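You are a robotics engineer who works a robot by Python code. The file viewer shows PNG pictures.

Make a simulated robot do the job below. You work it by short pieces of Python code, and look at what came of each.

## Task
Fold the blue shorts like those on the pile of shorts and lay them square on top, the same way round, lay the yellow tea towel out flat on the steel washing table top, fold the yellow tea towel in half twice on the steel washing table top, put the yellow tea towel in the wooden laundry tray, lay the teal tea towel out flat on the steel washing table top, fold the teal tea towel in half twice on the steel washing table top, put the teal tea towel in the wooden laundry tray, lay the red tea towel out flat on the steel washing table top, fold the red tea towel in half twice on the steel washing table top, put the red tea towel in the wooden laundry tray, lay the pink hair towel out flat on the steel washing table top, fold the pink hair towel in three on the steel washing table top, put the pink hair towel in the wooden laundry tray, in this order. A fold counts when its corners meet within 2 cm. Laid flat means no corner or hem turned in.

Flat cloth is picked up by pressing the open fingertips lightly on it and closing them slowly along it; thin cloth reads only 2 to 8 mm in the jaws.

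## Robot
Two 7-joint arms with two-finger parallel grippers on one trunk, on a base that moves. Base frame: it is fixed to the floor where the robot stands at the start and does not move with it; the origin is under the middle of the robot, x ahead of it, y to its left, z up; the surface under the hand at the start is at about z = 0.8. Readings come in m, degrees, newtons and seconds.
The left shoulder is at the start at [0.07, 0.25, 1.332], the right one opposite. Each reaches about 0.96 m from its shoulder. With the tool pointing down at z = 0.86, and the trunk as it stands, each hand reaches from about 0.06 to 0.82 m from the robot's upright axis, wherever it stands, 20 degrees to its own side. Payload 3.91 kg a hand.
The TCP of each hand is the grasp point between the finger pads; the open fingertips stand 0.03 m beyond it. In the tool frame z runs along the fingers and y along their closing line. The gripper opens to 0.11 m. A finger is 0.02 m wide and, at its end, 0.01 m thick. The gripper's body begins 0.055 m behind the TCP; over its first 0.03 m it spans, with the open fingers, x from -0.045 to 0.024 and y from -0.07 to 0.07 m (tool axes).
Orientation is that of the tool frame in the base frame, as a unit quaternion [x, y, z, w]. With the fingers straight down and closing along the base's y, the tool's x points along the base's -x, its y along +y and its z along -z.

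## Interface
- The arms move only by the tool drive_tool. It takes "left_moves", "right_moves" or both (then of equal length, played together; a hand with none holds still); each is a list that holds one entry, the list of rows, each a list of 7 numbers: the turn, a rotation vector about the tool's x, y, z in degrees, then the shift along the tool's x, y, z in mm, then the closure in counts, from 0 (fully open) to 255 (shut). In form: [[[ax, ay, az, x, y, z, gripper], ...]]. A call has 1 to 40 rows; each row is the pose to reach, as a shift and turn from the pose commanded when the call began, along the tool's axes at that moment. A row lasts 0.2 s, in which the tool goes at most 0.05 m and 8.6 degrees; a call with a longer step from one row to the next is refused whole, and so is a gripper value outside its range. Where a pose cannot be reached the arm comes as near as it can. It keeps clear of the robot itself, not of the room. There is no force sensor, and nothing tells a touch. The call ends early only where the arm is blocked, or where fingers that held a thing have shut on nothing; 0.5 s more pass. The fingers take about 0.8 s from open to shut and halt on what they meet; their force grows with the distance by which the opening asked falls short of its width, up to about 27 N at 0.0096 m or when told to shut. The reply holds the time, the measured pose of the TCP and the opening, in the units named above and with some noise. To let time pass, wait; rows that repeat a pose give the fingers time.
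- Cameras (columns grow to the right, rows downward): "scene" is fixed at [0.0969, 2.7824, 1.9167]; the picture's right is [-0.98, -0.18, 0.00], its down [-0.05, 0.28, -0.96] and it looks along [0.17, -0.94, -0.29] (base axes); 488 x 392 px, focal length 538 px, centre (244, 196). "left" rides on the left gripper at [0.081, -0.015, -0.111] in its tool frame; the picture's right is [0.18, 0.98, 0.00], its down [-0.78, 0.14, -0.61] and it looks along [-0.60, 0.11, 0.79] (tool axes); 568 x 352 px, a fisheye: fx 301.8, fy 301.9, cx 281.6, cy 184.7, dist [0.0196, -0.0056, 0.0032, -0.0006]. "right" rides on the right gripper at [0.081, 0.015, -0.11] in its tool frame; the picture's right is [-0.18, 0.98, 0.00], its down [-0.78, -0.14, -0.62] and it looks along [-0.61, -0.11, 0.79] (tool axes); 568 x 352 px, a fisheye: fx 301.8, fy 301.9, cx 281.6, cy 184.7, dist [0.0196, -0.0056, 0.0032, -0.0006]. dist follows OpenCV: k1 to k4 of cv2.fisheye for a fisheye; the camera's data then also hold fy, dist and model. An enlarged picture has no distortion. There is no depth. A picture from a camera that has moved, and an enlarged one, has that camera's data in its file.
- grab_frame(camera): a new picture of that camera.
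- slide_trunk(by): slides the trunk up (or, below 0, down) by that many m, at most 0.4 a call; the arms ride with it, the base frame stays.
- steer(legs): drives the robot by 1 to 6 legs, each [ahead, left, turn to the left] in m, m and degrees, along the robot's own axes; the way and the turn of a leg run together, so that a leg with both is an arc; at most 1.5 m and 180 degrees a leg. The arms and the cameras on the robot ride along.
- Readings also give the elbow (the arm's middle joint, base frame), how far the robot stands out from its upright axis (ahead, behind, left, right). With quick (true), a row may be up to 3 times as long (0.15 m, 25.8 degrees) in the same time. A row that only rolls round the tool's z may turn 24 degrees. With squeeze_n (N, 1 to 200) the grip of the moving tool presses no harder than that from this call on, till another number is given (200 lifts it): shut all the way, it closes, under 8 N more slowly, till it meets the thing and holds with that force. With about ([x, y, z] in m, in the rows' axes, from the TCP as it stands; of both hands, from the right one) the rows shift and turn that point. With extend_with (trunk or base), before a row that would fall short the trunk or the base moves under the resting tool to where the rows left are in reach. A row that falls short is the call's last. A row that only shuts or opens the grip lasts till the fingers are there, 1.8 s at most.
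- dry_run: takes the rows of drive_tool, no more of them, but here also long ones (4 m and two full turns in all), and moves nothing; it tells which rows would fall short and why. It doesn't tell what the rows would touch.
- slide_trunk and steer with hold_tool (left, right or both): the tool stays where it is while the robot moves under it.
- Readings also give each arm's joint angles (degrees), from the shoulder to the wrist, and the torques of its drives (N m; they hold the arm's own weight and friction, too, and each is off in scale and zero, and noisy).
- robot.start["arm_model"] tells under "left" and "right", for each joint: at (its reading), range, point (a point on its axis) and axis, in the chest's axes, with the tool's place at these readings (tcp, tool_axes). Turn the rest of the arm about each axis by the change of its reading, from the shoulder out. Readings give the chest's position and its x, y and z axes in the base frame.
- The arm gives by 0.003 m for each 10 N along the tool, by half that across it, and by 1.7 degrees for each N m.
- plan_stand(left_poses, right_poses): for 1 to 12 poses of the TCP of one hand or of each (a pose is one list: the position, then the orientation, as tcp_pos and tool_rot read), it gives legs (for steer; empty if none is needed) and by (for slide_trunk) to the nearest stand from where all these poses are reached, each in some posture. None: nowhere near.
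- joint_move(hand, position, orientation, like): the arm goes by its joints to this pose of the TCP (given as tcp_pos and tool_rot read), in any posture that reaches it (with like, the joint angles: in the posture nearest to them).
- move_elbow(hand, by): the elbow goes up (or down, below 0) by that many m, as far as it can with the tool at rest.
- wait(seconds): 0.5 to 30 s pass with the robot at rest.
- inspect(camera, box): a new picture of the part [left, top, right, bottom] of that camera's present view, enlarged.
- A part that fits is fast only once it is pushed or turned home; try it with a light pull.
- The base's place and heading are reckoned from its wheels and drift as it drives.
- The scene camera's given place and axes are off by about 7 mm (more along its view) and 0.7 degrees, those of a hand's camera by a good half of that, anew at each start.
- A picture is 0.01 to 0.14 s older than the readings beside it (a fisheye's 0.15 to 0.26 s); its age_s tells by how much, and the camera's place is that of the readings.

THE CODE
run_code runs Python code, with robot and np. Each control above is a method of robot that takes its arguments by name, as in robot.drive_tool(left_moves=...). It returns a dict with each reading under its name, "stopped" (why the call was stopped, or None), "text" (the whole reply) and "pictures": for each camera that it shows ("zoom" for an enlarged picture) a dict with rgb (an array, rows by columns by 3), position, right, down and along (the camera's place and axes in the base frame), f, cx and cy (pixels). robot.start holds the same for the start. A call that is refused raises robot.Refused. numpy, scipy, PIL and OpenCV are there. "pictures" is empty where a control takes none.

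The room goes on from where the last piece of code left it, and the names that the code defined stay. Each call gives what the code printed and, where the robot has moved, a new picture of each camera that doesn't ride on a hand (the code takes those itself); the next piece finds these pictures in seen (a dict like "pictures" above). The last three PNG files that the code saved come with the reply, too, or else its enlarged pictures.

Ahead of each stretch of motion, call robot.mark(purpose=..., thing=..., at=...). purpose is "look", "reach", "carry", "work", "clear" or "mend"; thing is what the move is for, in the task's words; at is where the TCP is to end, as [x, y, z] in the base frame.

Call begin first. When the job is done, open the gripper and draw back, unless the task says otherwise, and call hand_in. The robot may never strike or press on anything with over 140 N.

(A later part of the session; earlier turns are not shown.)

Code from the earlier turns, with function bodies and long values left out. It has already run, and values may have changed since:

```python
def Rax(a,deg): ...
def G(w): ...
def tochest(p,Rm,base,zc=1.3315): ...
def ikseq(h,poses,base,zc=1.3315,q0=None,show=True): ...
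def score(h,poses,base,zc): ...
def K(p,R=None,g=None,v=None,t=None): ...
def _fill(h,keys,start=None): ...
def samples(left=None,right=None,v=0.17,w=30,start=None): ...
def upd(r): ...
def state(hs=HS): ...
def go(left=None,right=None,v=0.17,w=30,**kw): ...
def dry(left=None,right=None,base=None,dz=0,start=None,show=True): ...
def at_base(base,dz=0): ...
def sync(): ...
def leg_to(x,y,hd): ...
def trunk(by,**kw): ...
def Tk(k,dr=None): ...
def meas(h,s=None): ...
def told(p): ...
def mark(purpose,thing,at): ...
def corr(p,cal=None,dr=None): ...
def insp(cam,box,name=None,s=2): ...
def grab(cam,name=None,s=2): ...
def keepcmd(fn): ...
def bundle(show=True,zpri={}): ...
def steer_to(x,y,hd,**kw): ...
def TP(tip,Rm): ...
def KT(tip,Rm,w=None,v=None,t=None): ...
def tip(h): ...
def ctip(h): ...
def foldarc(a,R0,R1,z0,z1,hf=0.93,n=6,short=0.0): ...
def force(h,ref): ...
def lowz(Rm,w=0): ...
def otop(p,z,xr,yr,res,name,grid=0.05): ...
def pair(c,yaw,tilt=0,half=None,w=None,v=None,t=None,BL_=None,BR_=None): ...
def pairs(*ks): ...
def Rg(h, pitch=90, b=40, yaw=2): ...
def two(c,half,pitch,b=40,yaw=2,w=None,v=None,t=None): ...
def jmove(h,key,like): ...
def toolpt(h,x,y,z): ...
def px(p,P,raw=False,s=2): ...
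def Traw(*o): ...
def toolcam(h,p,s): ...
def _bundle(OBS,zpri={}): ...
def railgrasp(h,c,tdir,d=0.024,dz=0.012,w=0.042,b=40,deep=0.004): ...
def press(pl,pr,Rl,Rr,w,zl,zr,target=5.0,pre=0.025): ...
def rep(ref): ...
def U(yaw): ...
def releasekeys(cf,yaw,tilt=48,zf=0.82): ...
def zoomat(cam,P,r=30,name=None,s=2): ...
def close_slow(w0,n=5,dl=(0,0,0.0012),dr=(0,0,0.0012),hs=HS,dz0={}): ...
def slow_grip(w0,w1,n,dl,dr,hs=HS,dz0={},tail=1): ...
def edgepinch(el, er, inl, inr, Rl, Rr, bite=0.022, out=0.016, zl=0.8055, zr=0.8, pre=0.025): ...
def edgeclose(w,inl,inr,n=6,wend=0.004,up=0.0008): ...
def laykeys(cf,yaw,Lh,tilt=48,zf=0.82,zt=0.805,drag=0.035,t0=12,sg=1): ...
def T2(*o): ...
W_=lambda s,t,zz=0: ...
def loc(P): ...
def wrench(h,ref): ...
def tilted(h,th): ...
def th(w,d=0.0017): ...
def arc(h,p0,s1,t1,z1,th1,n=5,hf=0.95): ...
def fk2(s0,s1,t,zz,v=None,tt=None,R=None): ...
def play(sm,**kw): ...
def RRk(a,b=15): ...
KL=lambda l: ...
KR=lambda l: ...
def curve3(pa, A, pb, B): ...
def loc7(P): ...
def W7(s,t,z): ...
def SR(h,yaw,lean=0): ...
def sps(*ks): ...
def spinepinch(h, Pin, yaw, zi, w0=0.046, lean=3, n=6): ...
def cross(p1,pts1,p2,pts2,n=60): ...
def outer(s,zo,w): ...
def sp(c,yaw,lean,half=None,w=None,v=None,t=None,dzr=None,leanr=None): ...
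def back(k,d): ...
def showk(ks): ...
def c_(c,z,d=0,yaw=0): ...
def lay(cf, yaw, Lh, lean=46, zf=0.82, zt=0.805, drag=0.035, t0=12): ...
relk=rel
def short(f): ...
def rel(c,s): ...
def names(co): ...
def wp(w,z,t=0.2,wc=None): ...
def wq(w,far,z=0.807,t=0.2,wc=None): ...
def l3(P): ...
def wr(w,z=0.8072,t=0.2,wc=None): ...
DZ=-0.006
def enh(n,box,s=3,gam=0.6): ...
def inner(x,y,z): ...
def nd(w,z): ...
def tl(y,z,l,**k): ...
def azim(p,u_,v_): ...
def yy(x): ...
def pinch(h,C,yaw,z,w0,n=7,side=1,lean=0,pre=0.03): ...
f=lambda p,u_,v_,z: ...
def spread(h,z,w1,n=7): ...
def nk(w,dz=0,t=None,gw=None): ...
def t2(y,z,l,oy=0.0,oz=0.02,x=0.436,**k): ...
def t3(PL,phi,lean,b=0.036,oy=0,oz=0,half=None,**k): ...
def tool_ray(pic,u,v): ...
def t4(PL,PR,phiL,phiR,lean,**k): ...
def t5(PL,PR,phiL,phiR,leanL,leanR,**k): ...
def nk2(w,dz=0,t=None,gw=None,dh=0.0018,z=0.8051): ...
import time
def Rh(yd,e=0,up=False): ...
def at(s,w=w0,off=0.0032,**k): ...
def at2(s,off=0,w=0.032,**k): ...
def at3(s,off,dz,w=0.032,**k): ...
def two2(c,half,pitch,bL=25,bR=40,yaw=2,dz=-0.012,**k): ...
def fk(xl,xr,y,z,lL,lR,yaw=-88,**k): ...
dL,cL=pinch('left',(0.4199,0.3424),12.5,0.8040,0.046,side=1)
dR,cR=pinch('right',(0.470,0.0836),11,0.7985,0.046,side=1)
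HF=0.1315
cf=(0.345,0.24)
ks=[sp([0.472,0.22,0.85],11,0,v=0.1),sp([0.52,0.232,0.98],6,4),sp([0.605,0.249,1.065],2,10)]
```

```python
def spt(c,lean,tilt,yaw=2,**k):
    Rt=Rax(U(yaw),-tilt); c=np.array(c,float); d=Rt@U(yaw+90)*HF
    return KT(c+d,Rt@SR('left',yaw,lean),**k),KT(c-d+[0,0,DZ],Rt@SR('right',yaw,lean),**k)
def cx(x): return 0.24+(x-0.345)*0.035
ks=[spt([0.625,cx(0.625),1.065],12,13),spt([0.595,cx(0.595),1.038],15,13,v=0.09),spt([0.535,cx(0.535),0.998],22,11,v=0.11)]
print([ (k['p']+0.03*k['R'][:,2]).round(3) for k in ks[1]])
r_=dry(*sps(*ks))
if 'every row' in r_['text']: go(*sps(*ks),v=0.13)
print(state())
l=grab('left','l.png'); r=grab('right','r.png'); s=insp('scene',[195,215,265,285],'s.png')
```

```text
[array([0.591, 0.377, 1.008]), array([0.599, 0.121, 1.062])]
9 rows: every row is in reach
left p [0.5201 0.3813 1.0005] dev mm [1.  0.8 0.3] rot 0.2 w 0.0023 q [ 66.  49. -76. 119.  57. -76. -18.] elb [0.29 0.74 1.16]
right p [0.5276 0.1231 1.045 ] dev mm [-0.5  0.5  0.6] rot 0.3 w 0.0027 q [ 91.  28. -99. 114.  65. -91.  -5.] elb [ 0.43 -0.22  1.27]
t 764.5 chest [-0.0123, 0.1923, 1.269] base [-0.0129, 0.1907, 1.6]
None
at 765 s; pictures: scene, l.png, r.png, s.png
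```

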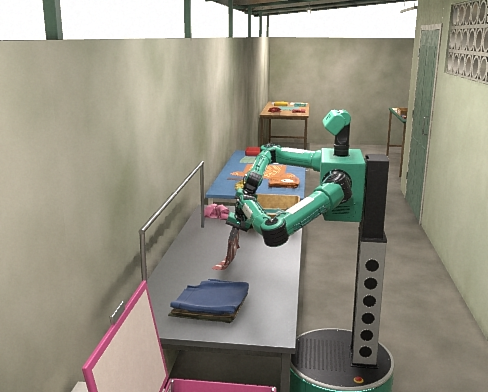

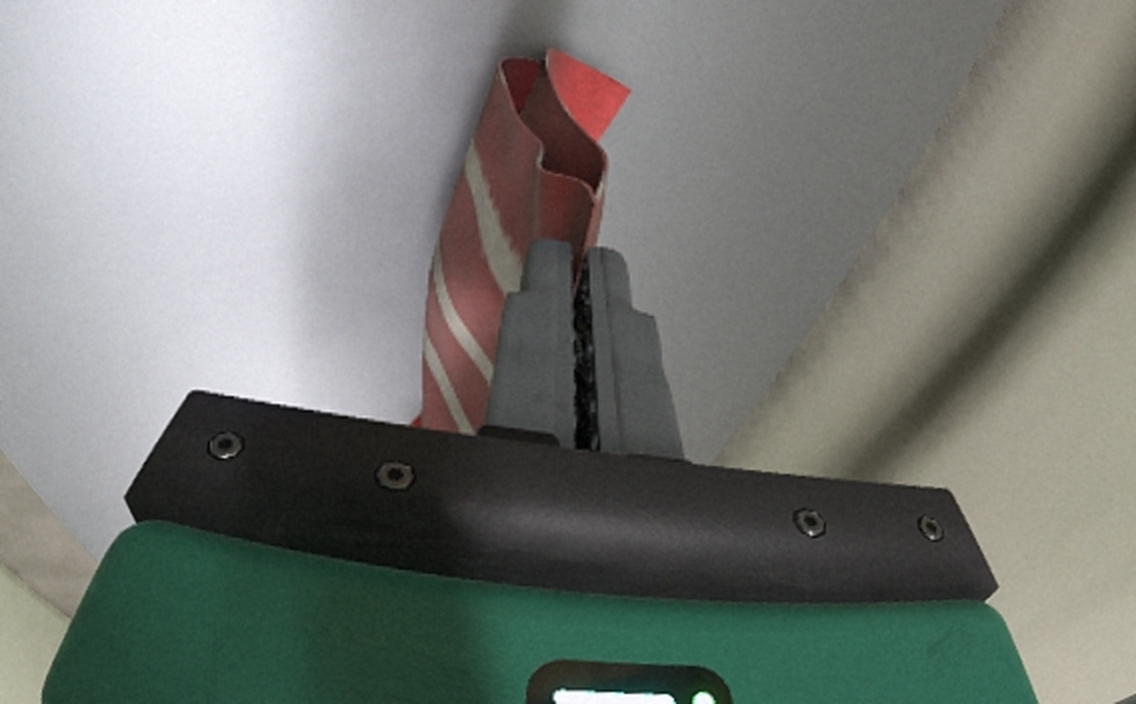

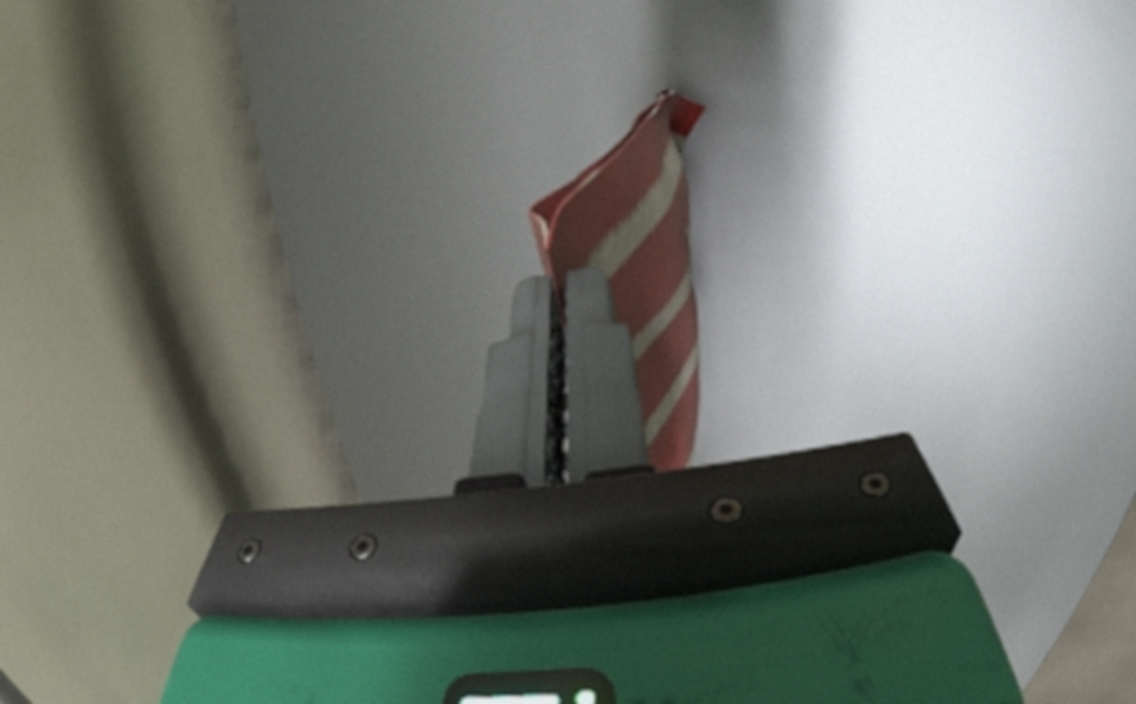

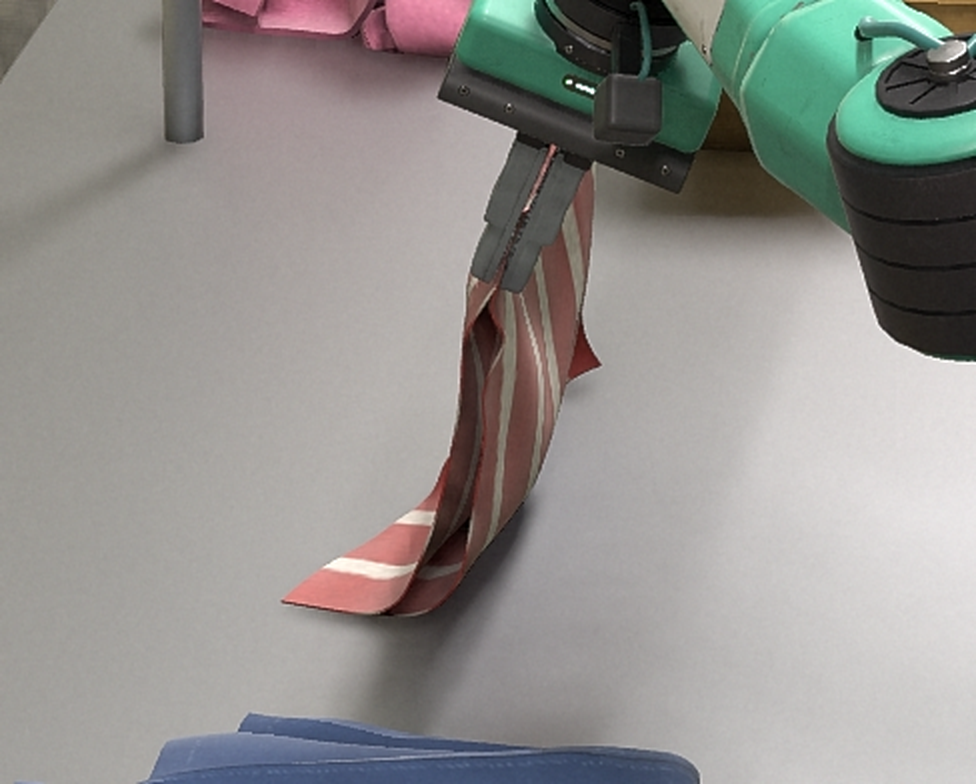

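```python
ks=[spt([0.47,cx(0.47),0.958],29,9,v=0.11)]
go(*sps(*ks),v=0.13)
l=grab('left','l.png'); r=grab('right','r.png'); s=insp('scene',[205,220,275,285],'s.png')
```

```text
at 767 s; pictures: scene, l.png, r.png, s.png
```

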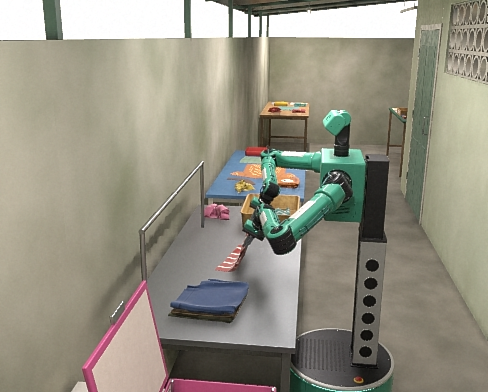

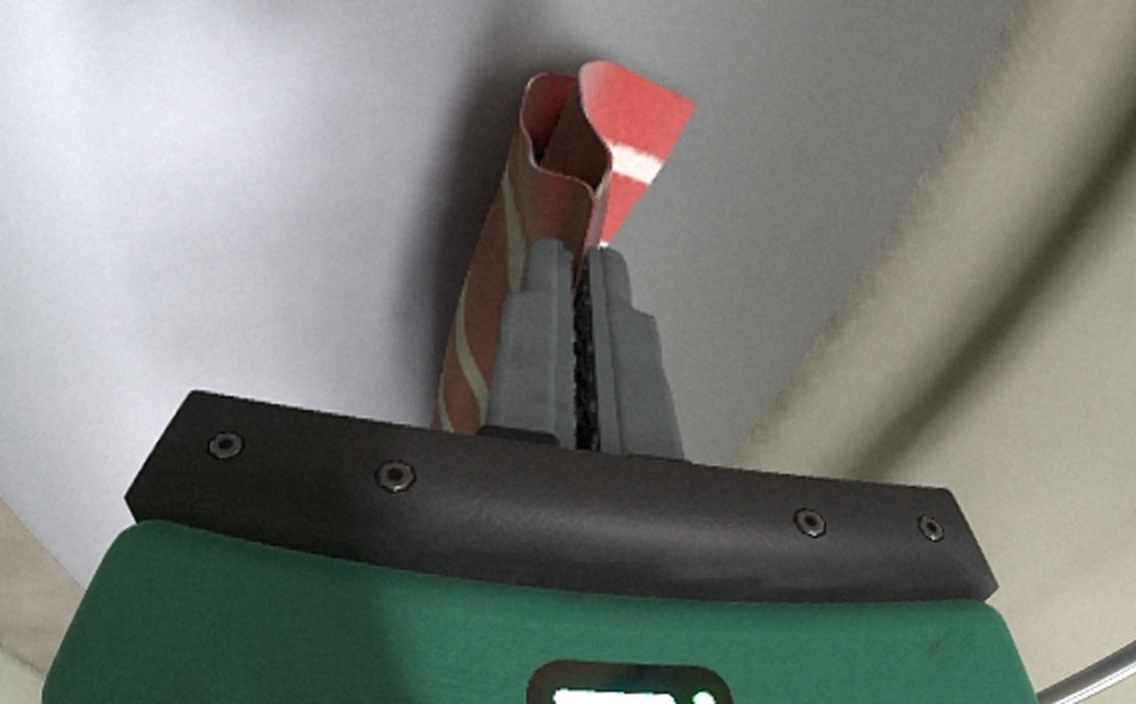

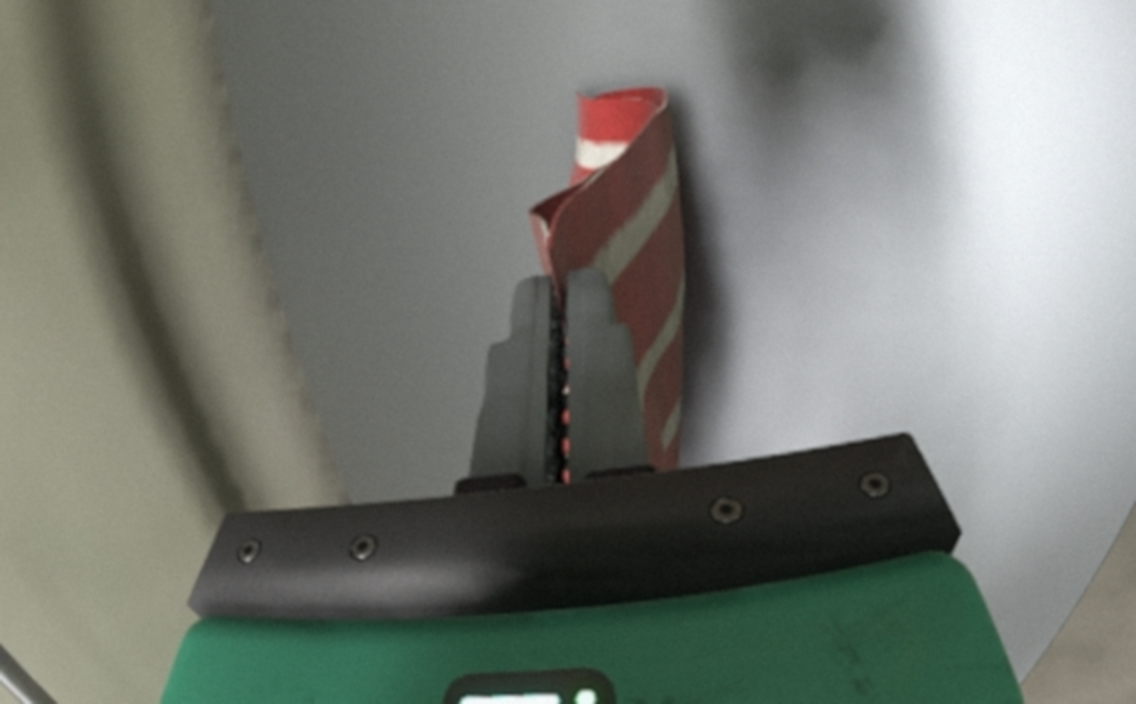

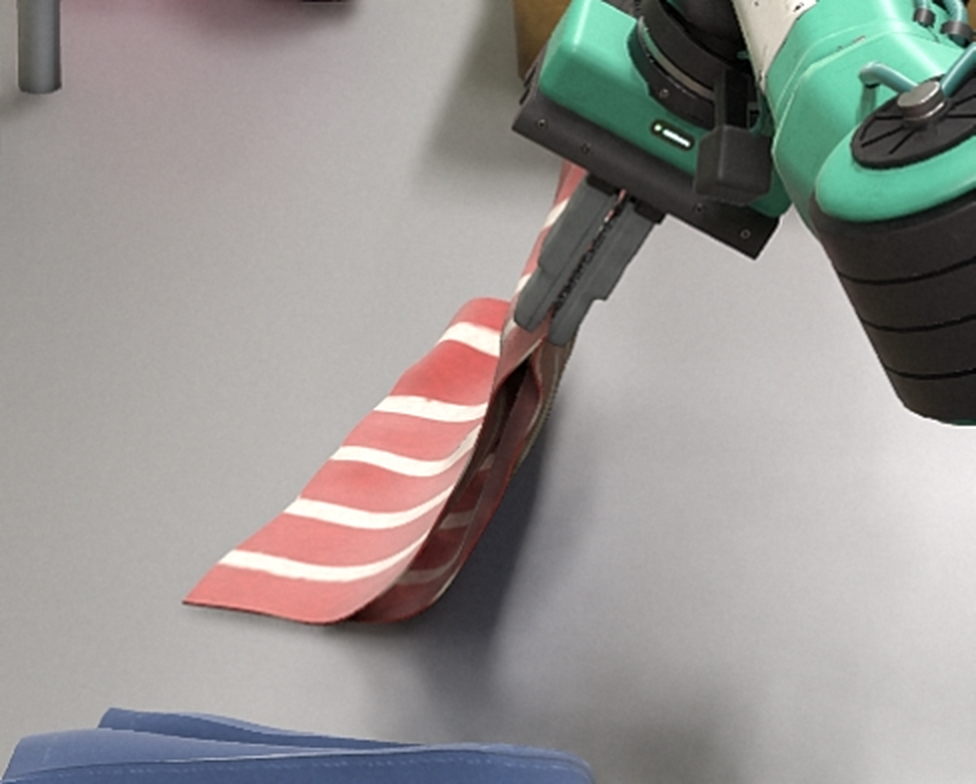

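```python
lz=insp('left',[235,10,365,140],'lz.png',2); rz=insp('right',[260,30,360,130],'rz.png',2); sz=insp('scene',[214,246,250,276],'sz.png',2)
```

```text
at 767 s; pictures: lz.png, rz.png, sz.png
```

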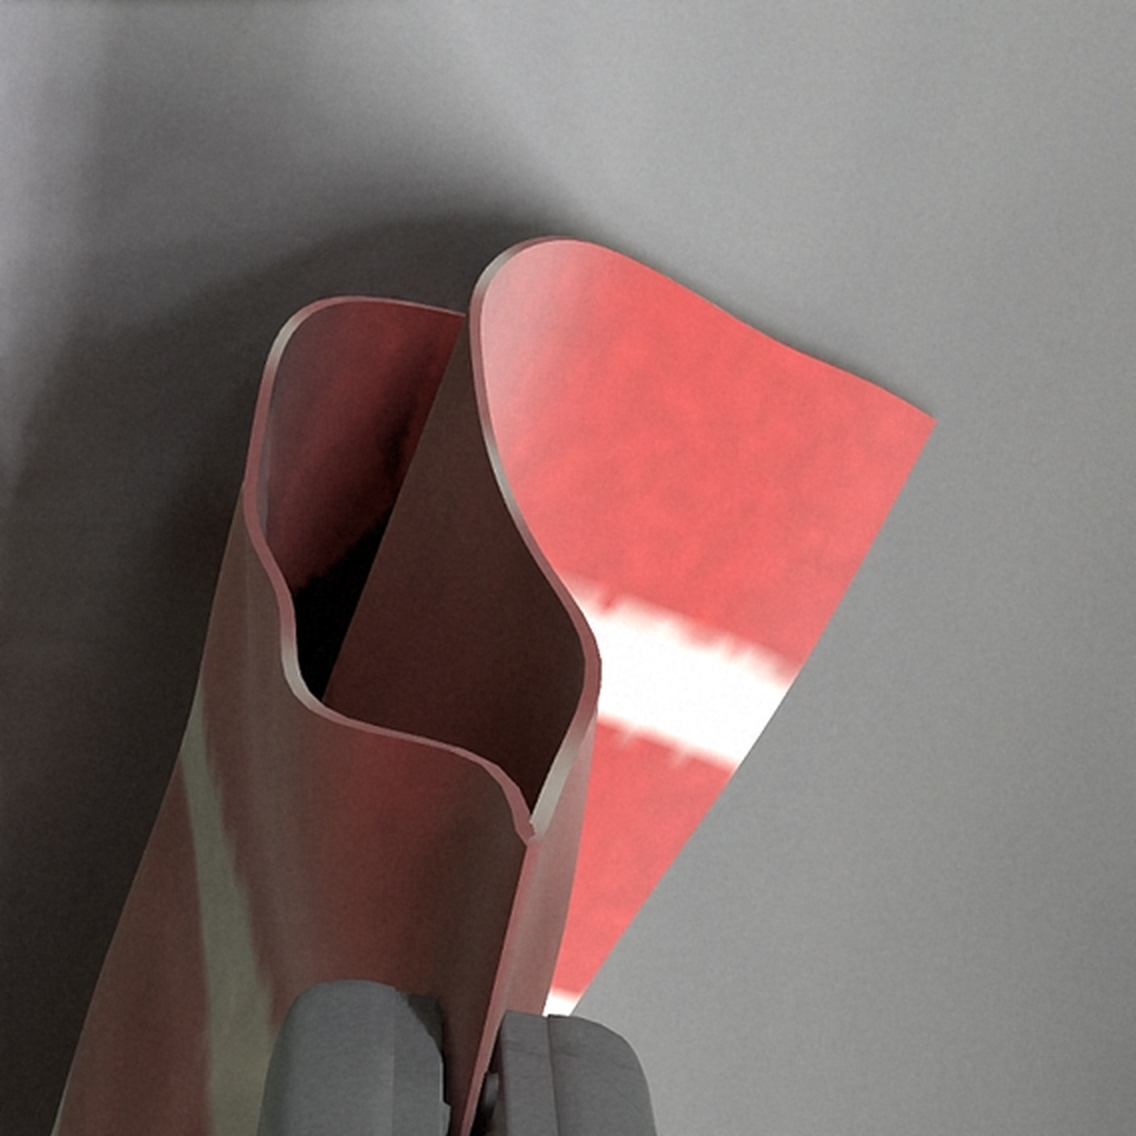

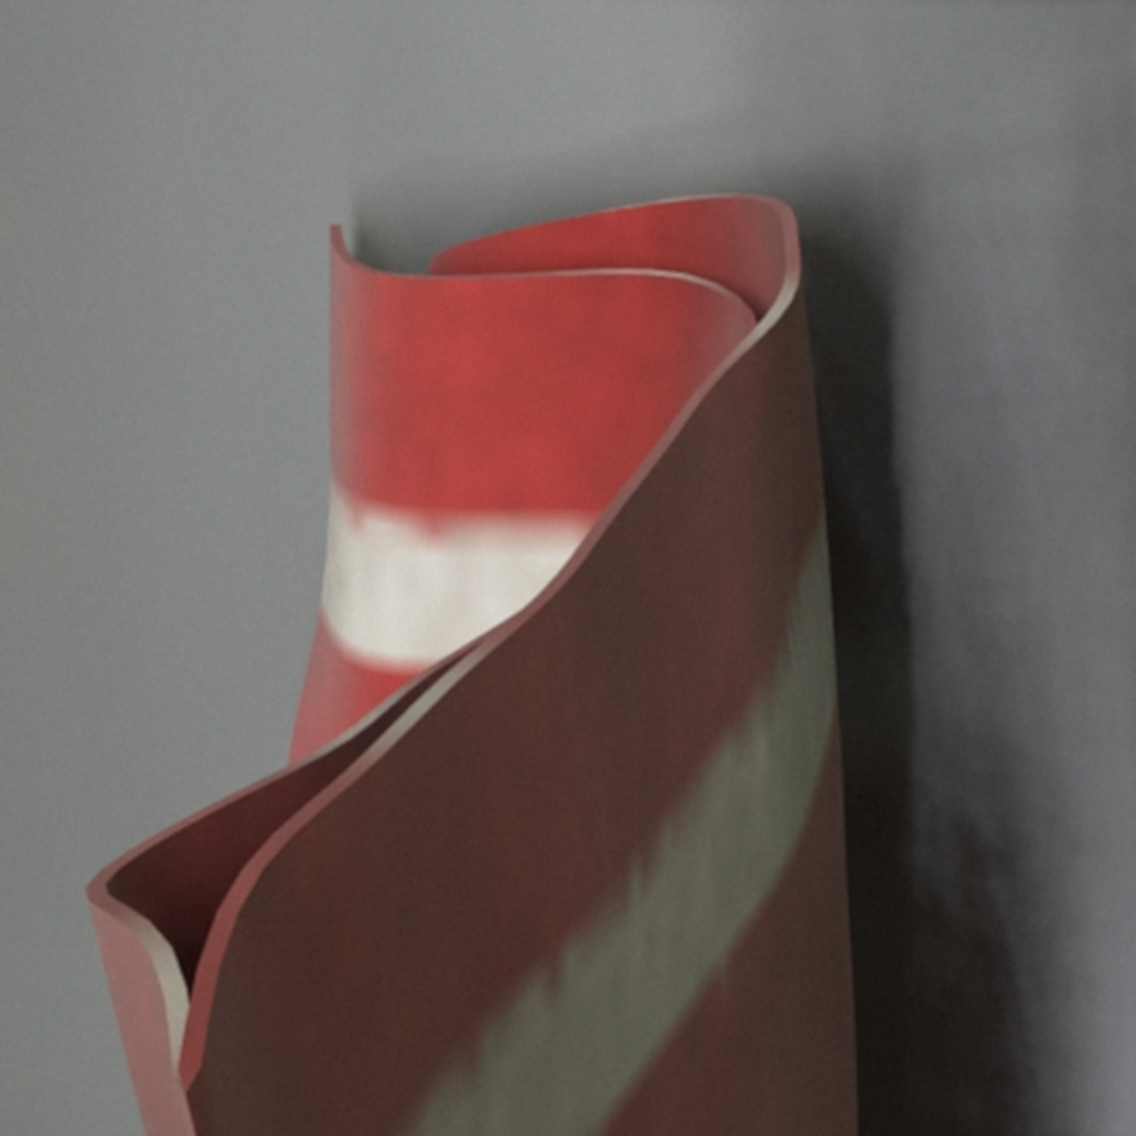

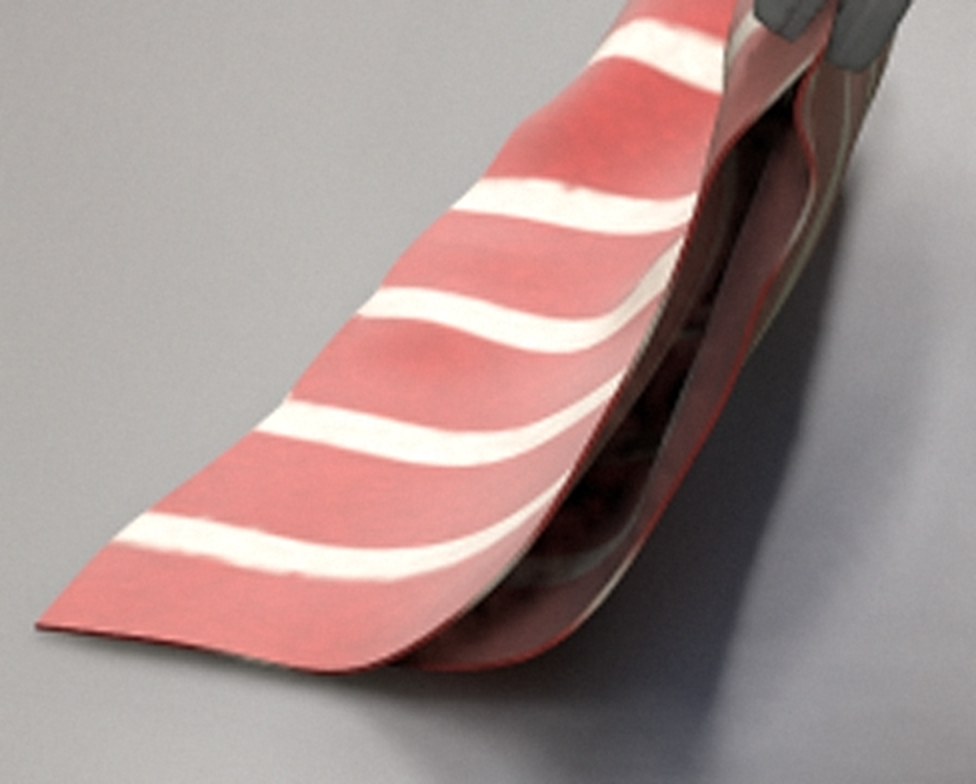

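```python
mark('mend','red tea towel',[0.60,0.38,1.07])
HF=0.1322
ks=[spt([0.535,cx(0.535),1.01],22,4),spt([0.605,cx(0.605),1.04],20,0)]
go(*sps(*ks),v=0.15); print(state())
time.sleep(1)
l=grab('left','l0.png'); r=grab('right','r0.png'); lz=insp('left',[185,5,315,135],'lz.png',2); rz=insp('right',[255,30,375,150],'rz.png',2); s=insp('scene',[195,215,265,285],'s.png')
```

```text
left p [0.5906 0.3814 1.0674] dev mm [ 0.4  0.5 -0.8] rot 0.3 w 0.0023 q [ 76.  39. -75. 106.  63. -90. -26.] elb [0.35 0.69 1.2 ]
right p [0.5998 0.1169 1.0627] dev mm [0.5 0.2 0.5] rot 0.3 w 0.0027 q [ 90.  32. -94. 103.  69. -80. -16.] elb [ 0.41 -0.24  1.27]
t 768.8 chest [-0.0118, 0.1921, 1.2694] base [-0.0129, 0.1907, 1.6]
None
at 771 s; pictures: scene, lz.png, rz.png, s.png
```

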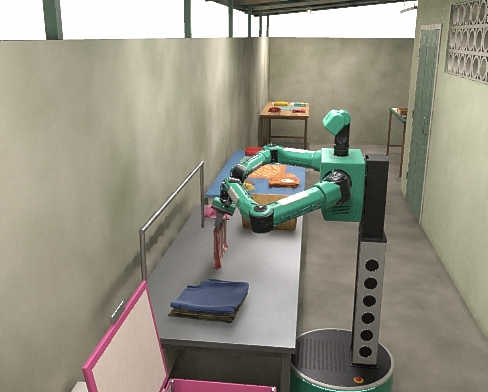

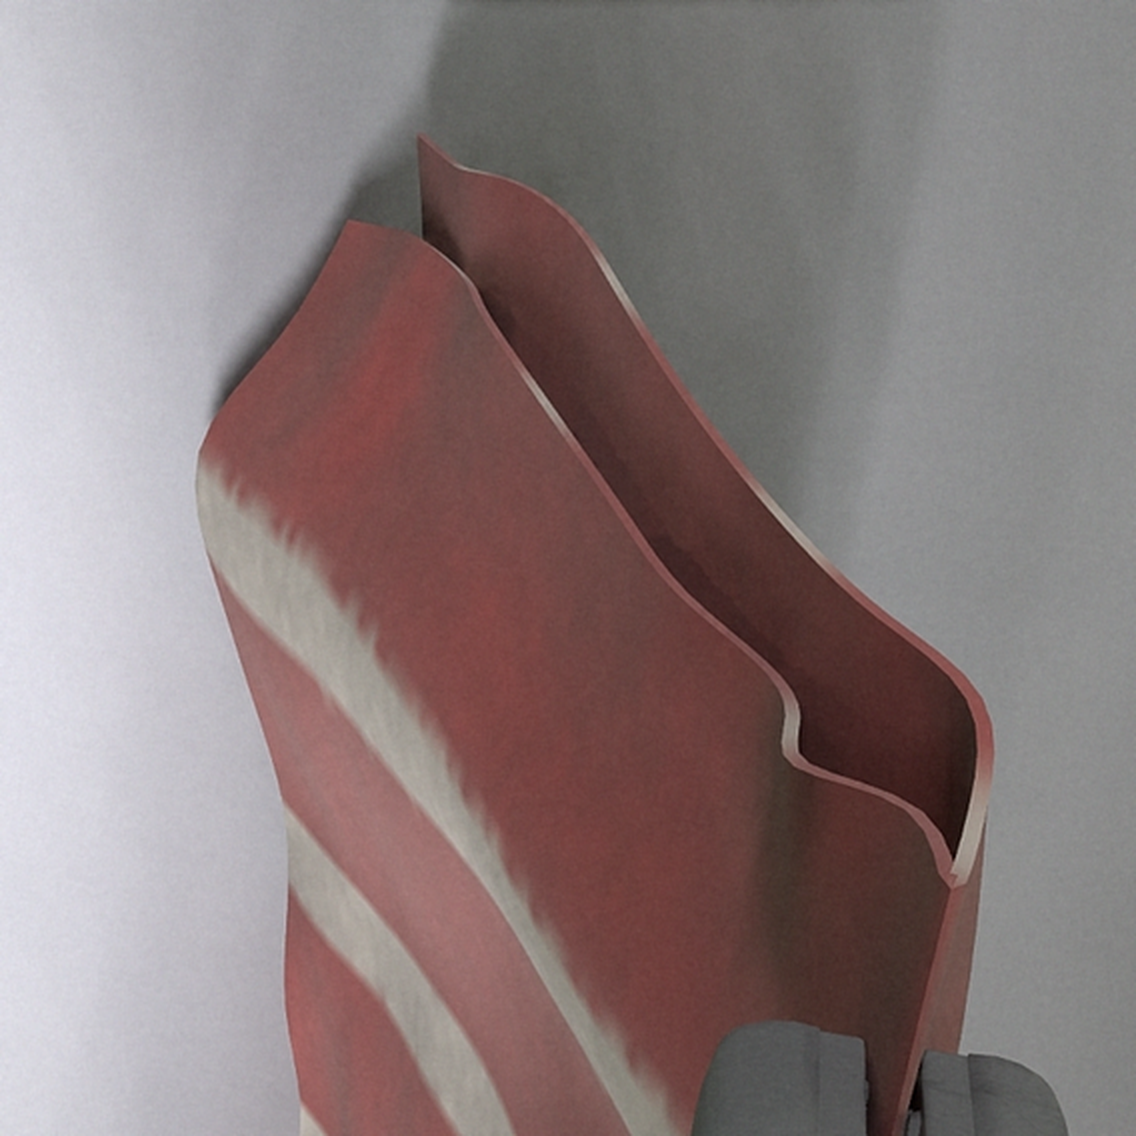

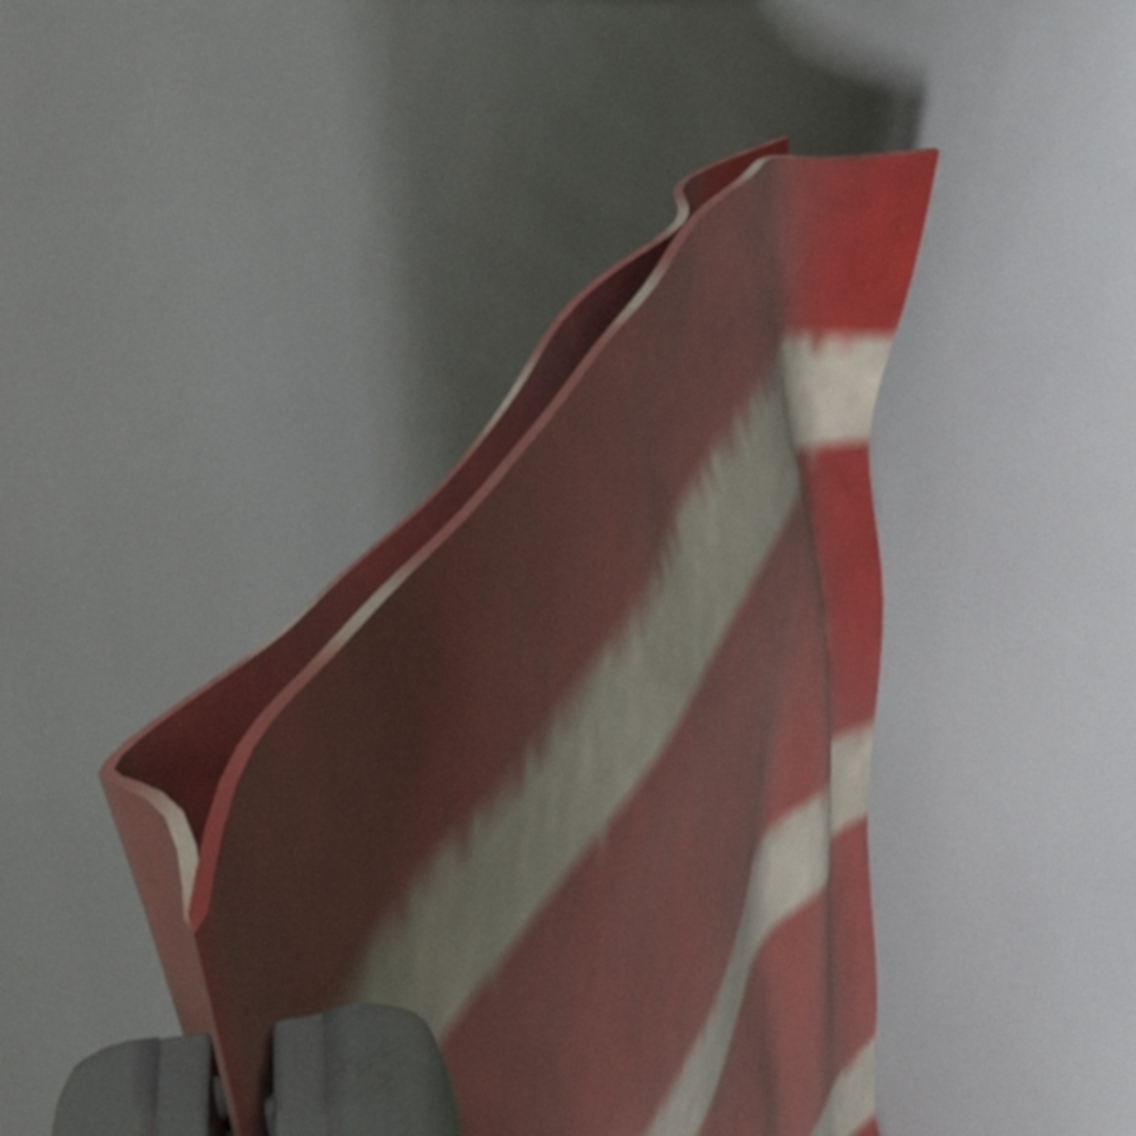

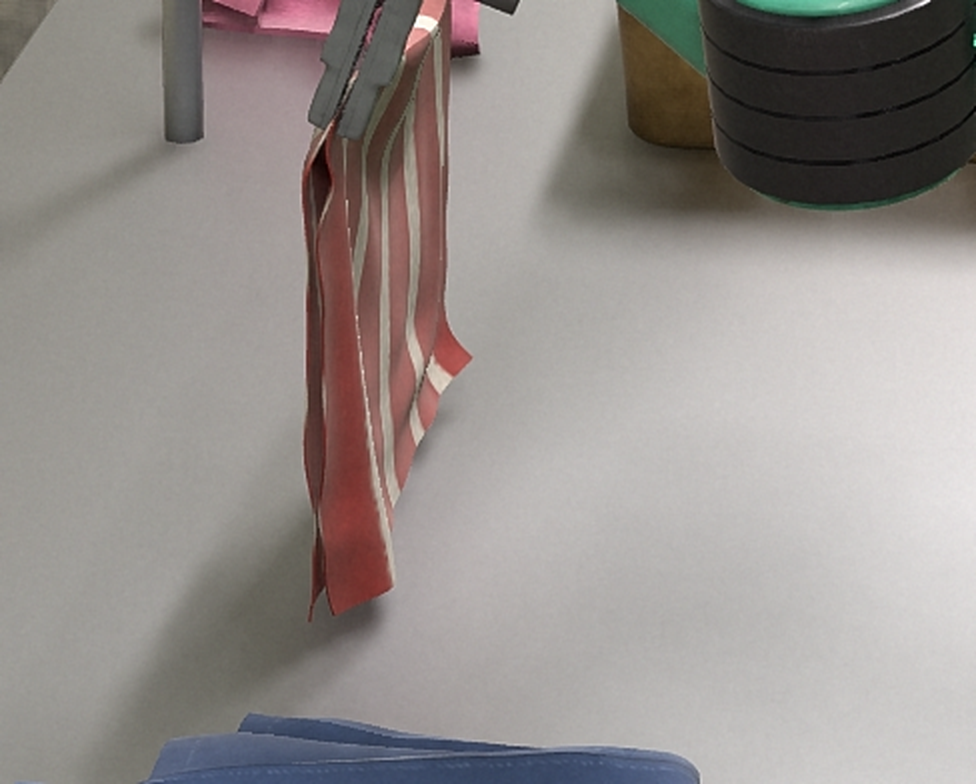

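```python
mark('work','red tea towel',[0.45,0.375,0.97])
ks=[spt([0.645,cx(0.645),1.05],18,9),spt([0.61,cx(0.61),1.029],20,9,v=0.1),spt([0.535,cx(0.535),1.0],25,9,v=0.13),spt([0.46,cx(0.46),0.955],31,7,v=0.13)]
r_=dry(*sps(*ks))
if 'every row' in r_['text']: go(*sps(*ks),v=0.13)
lz=insp('left',[235,10,365,140],'lz.png',2); rz=insp('right',[260,30,360,130],'rz.png',2); sz=insp('scene',[214,238,258,276],'sz.png',2)
```

```text
11 rows: every row is in reach
at 775 s; pictures: scene, lz.png, rz.png, sz.png
```

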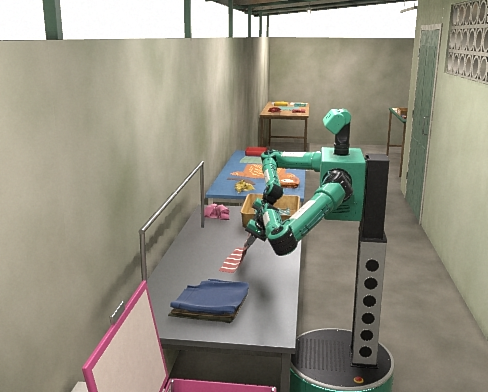

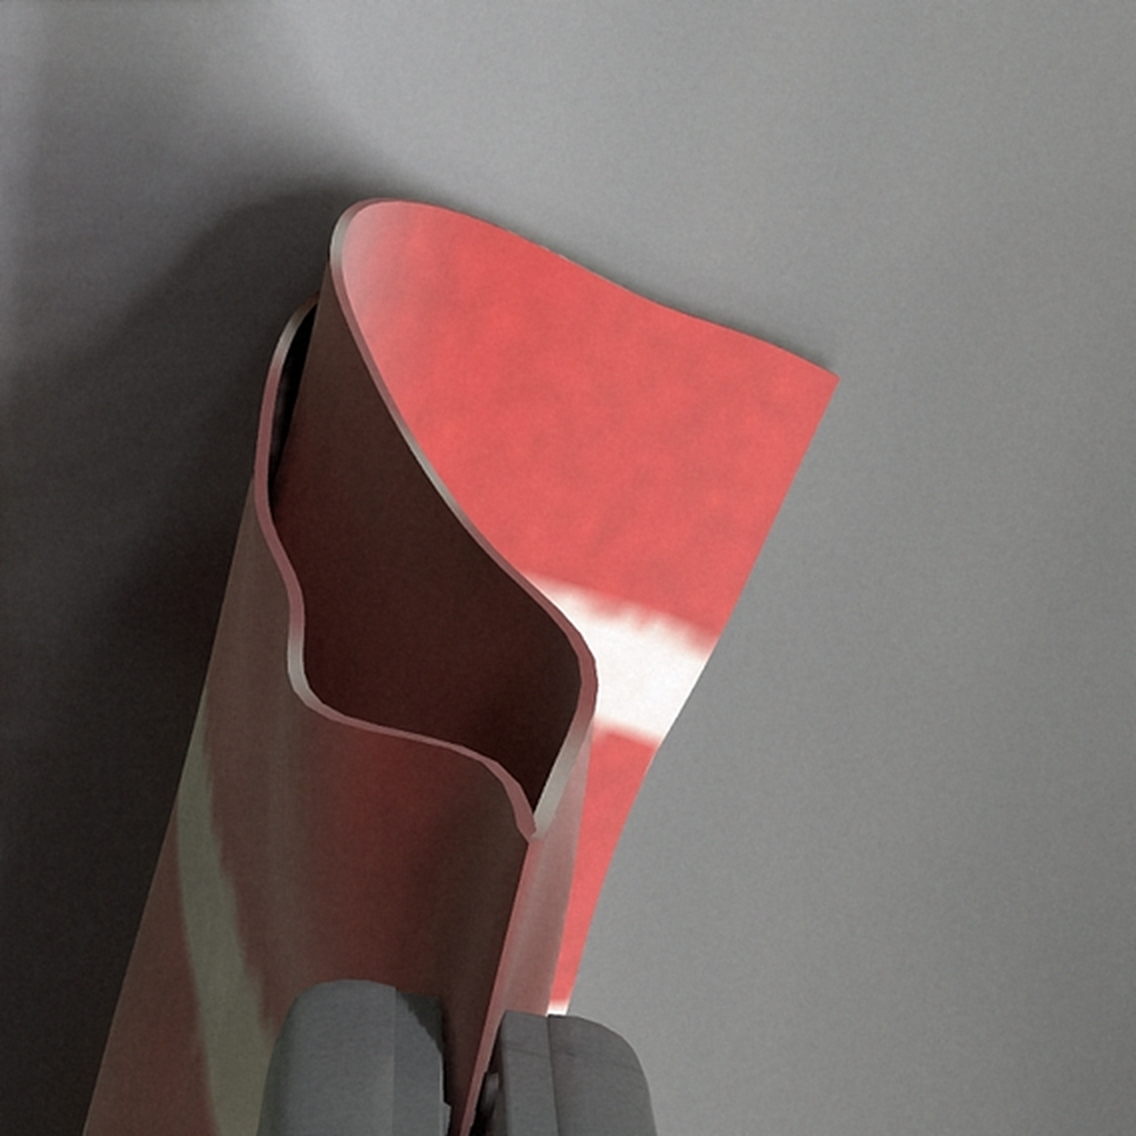

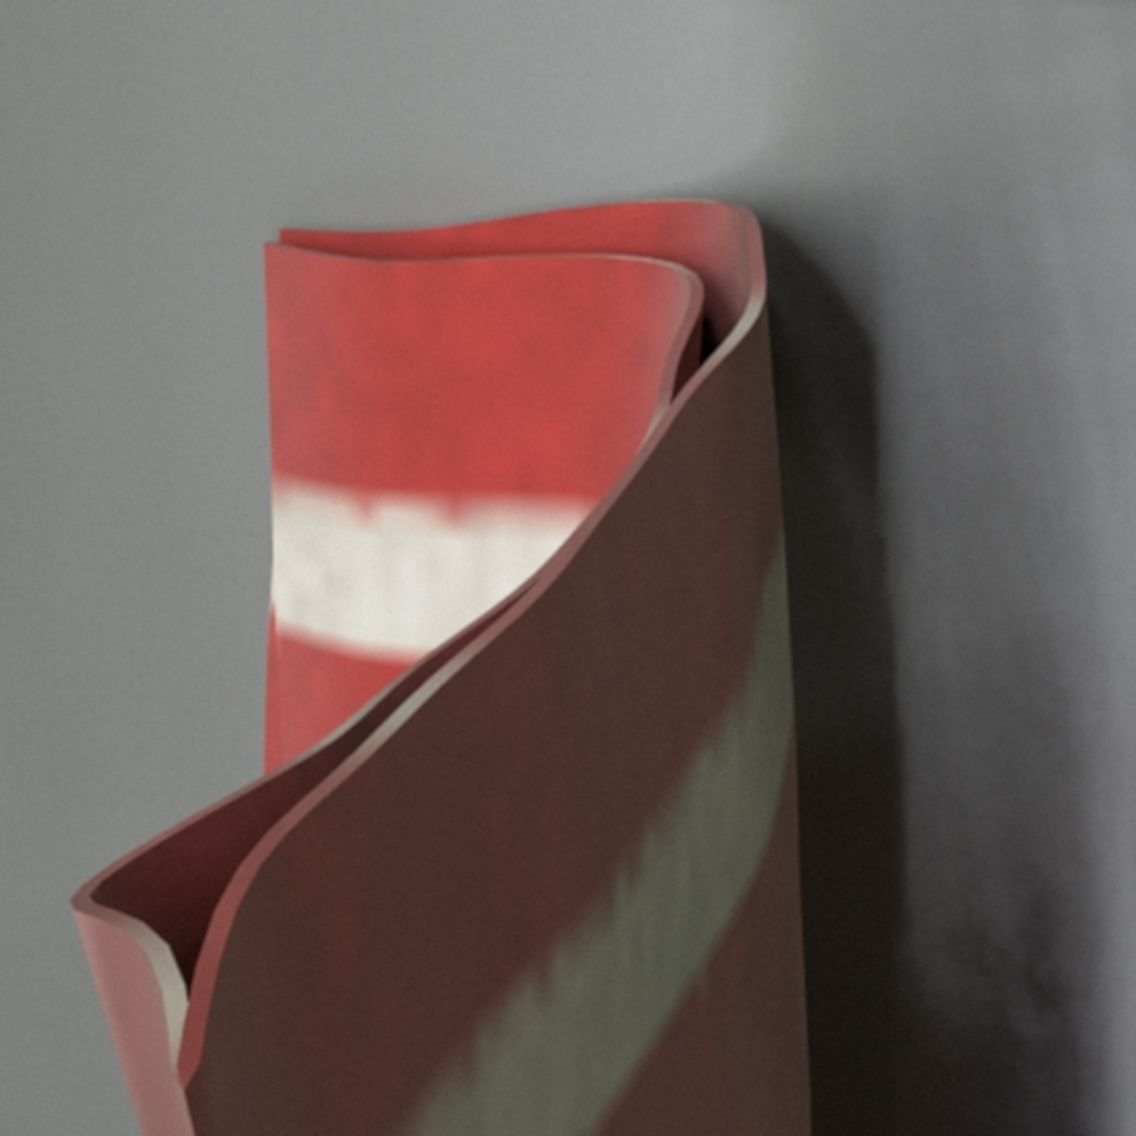

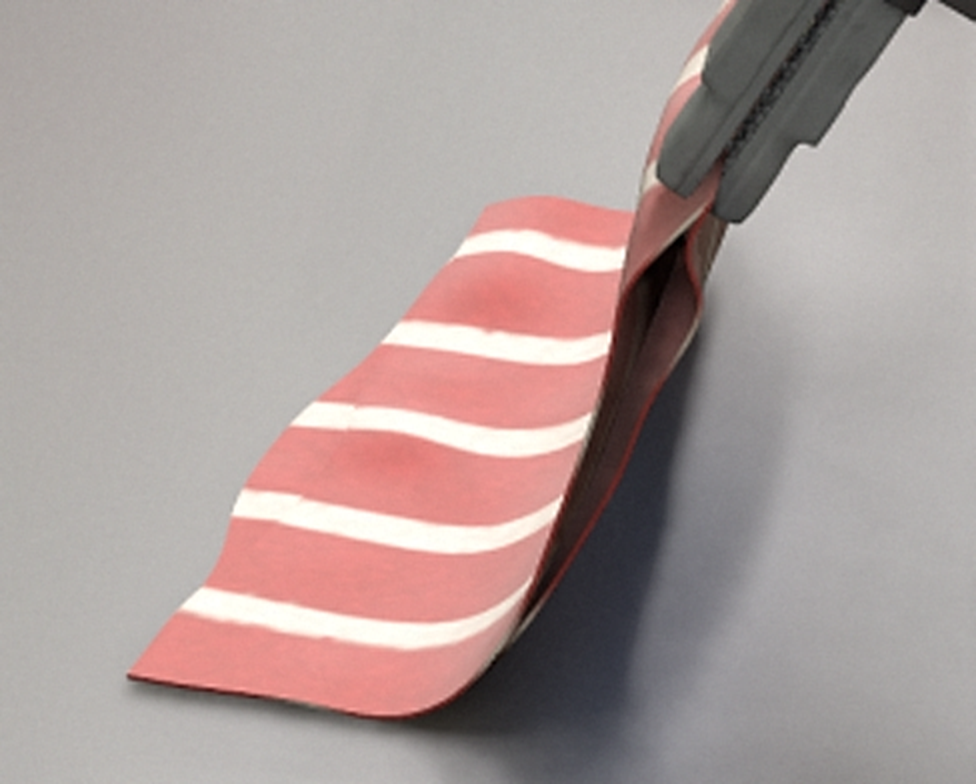

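```python
cf=(0.345,0.24)
ks=[spt([0.412,cx(0.412),0.9],37,4),spt([0.37,cx(0.37),0.843],44,0),spt([0.345,cx(0.345),0.82],46,0,v=0.07)]
rk=relk(cf,2)
hov=(KT([0.50,0.43,0.93],SR('left',-60,12),w=0.04),KT([0.345,0.25,0.93],SR('right',-55,5),w=0.046))
mid=sp([0.33,0.24,0.91],-8,25,half=0.125,w=0.04)
r_=dry(*sps(*(ks+rk+[mid,hov])))
if 'every row' in r_['text']:
    go(*sps(*ks),v=0.15)
    mark('clear','red tea towel',[0.50,0.43,0.96])
    go(*sps(*(rk+[mid,hov])),v=0.17,w=36)
    print(state())
    l=grab('left','l.png'); r=grab('right','r.png'); s=insp('scene',[205,225,295,290],'s.png')
```

```text
26 rows: every row is in reach
left p [0.4975 0.4365 0.9592] dev mm [ 0.6  1.1 -0.1] rot 0.3 w 0.039 q [ 70.  54. -85. 112.  76. -72. -93.] elb [0.27 0.76 1.19]
right p [0.3435 0.2531 0.9601] dev mm [0.  0.9 0.2] rot 0.1 w 0.0449 q [  68.   11.  -90.  116.   66. -100.   71.] elb [ 0.43 -0.1   1.12]
t 781.7 chest [-0.0127, 0.1933, 1.2744] base [-0.0129, 0.1908, 1.6]
None
at 782 s; pictures: scene, l.png, r.png, s.png
```

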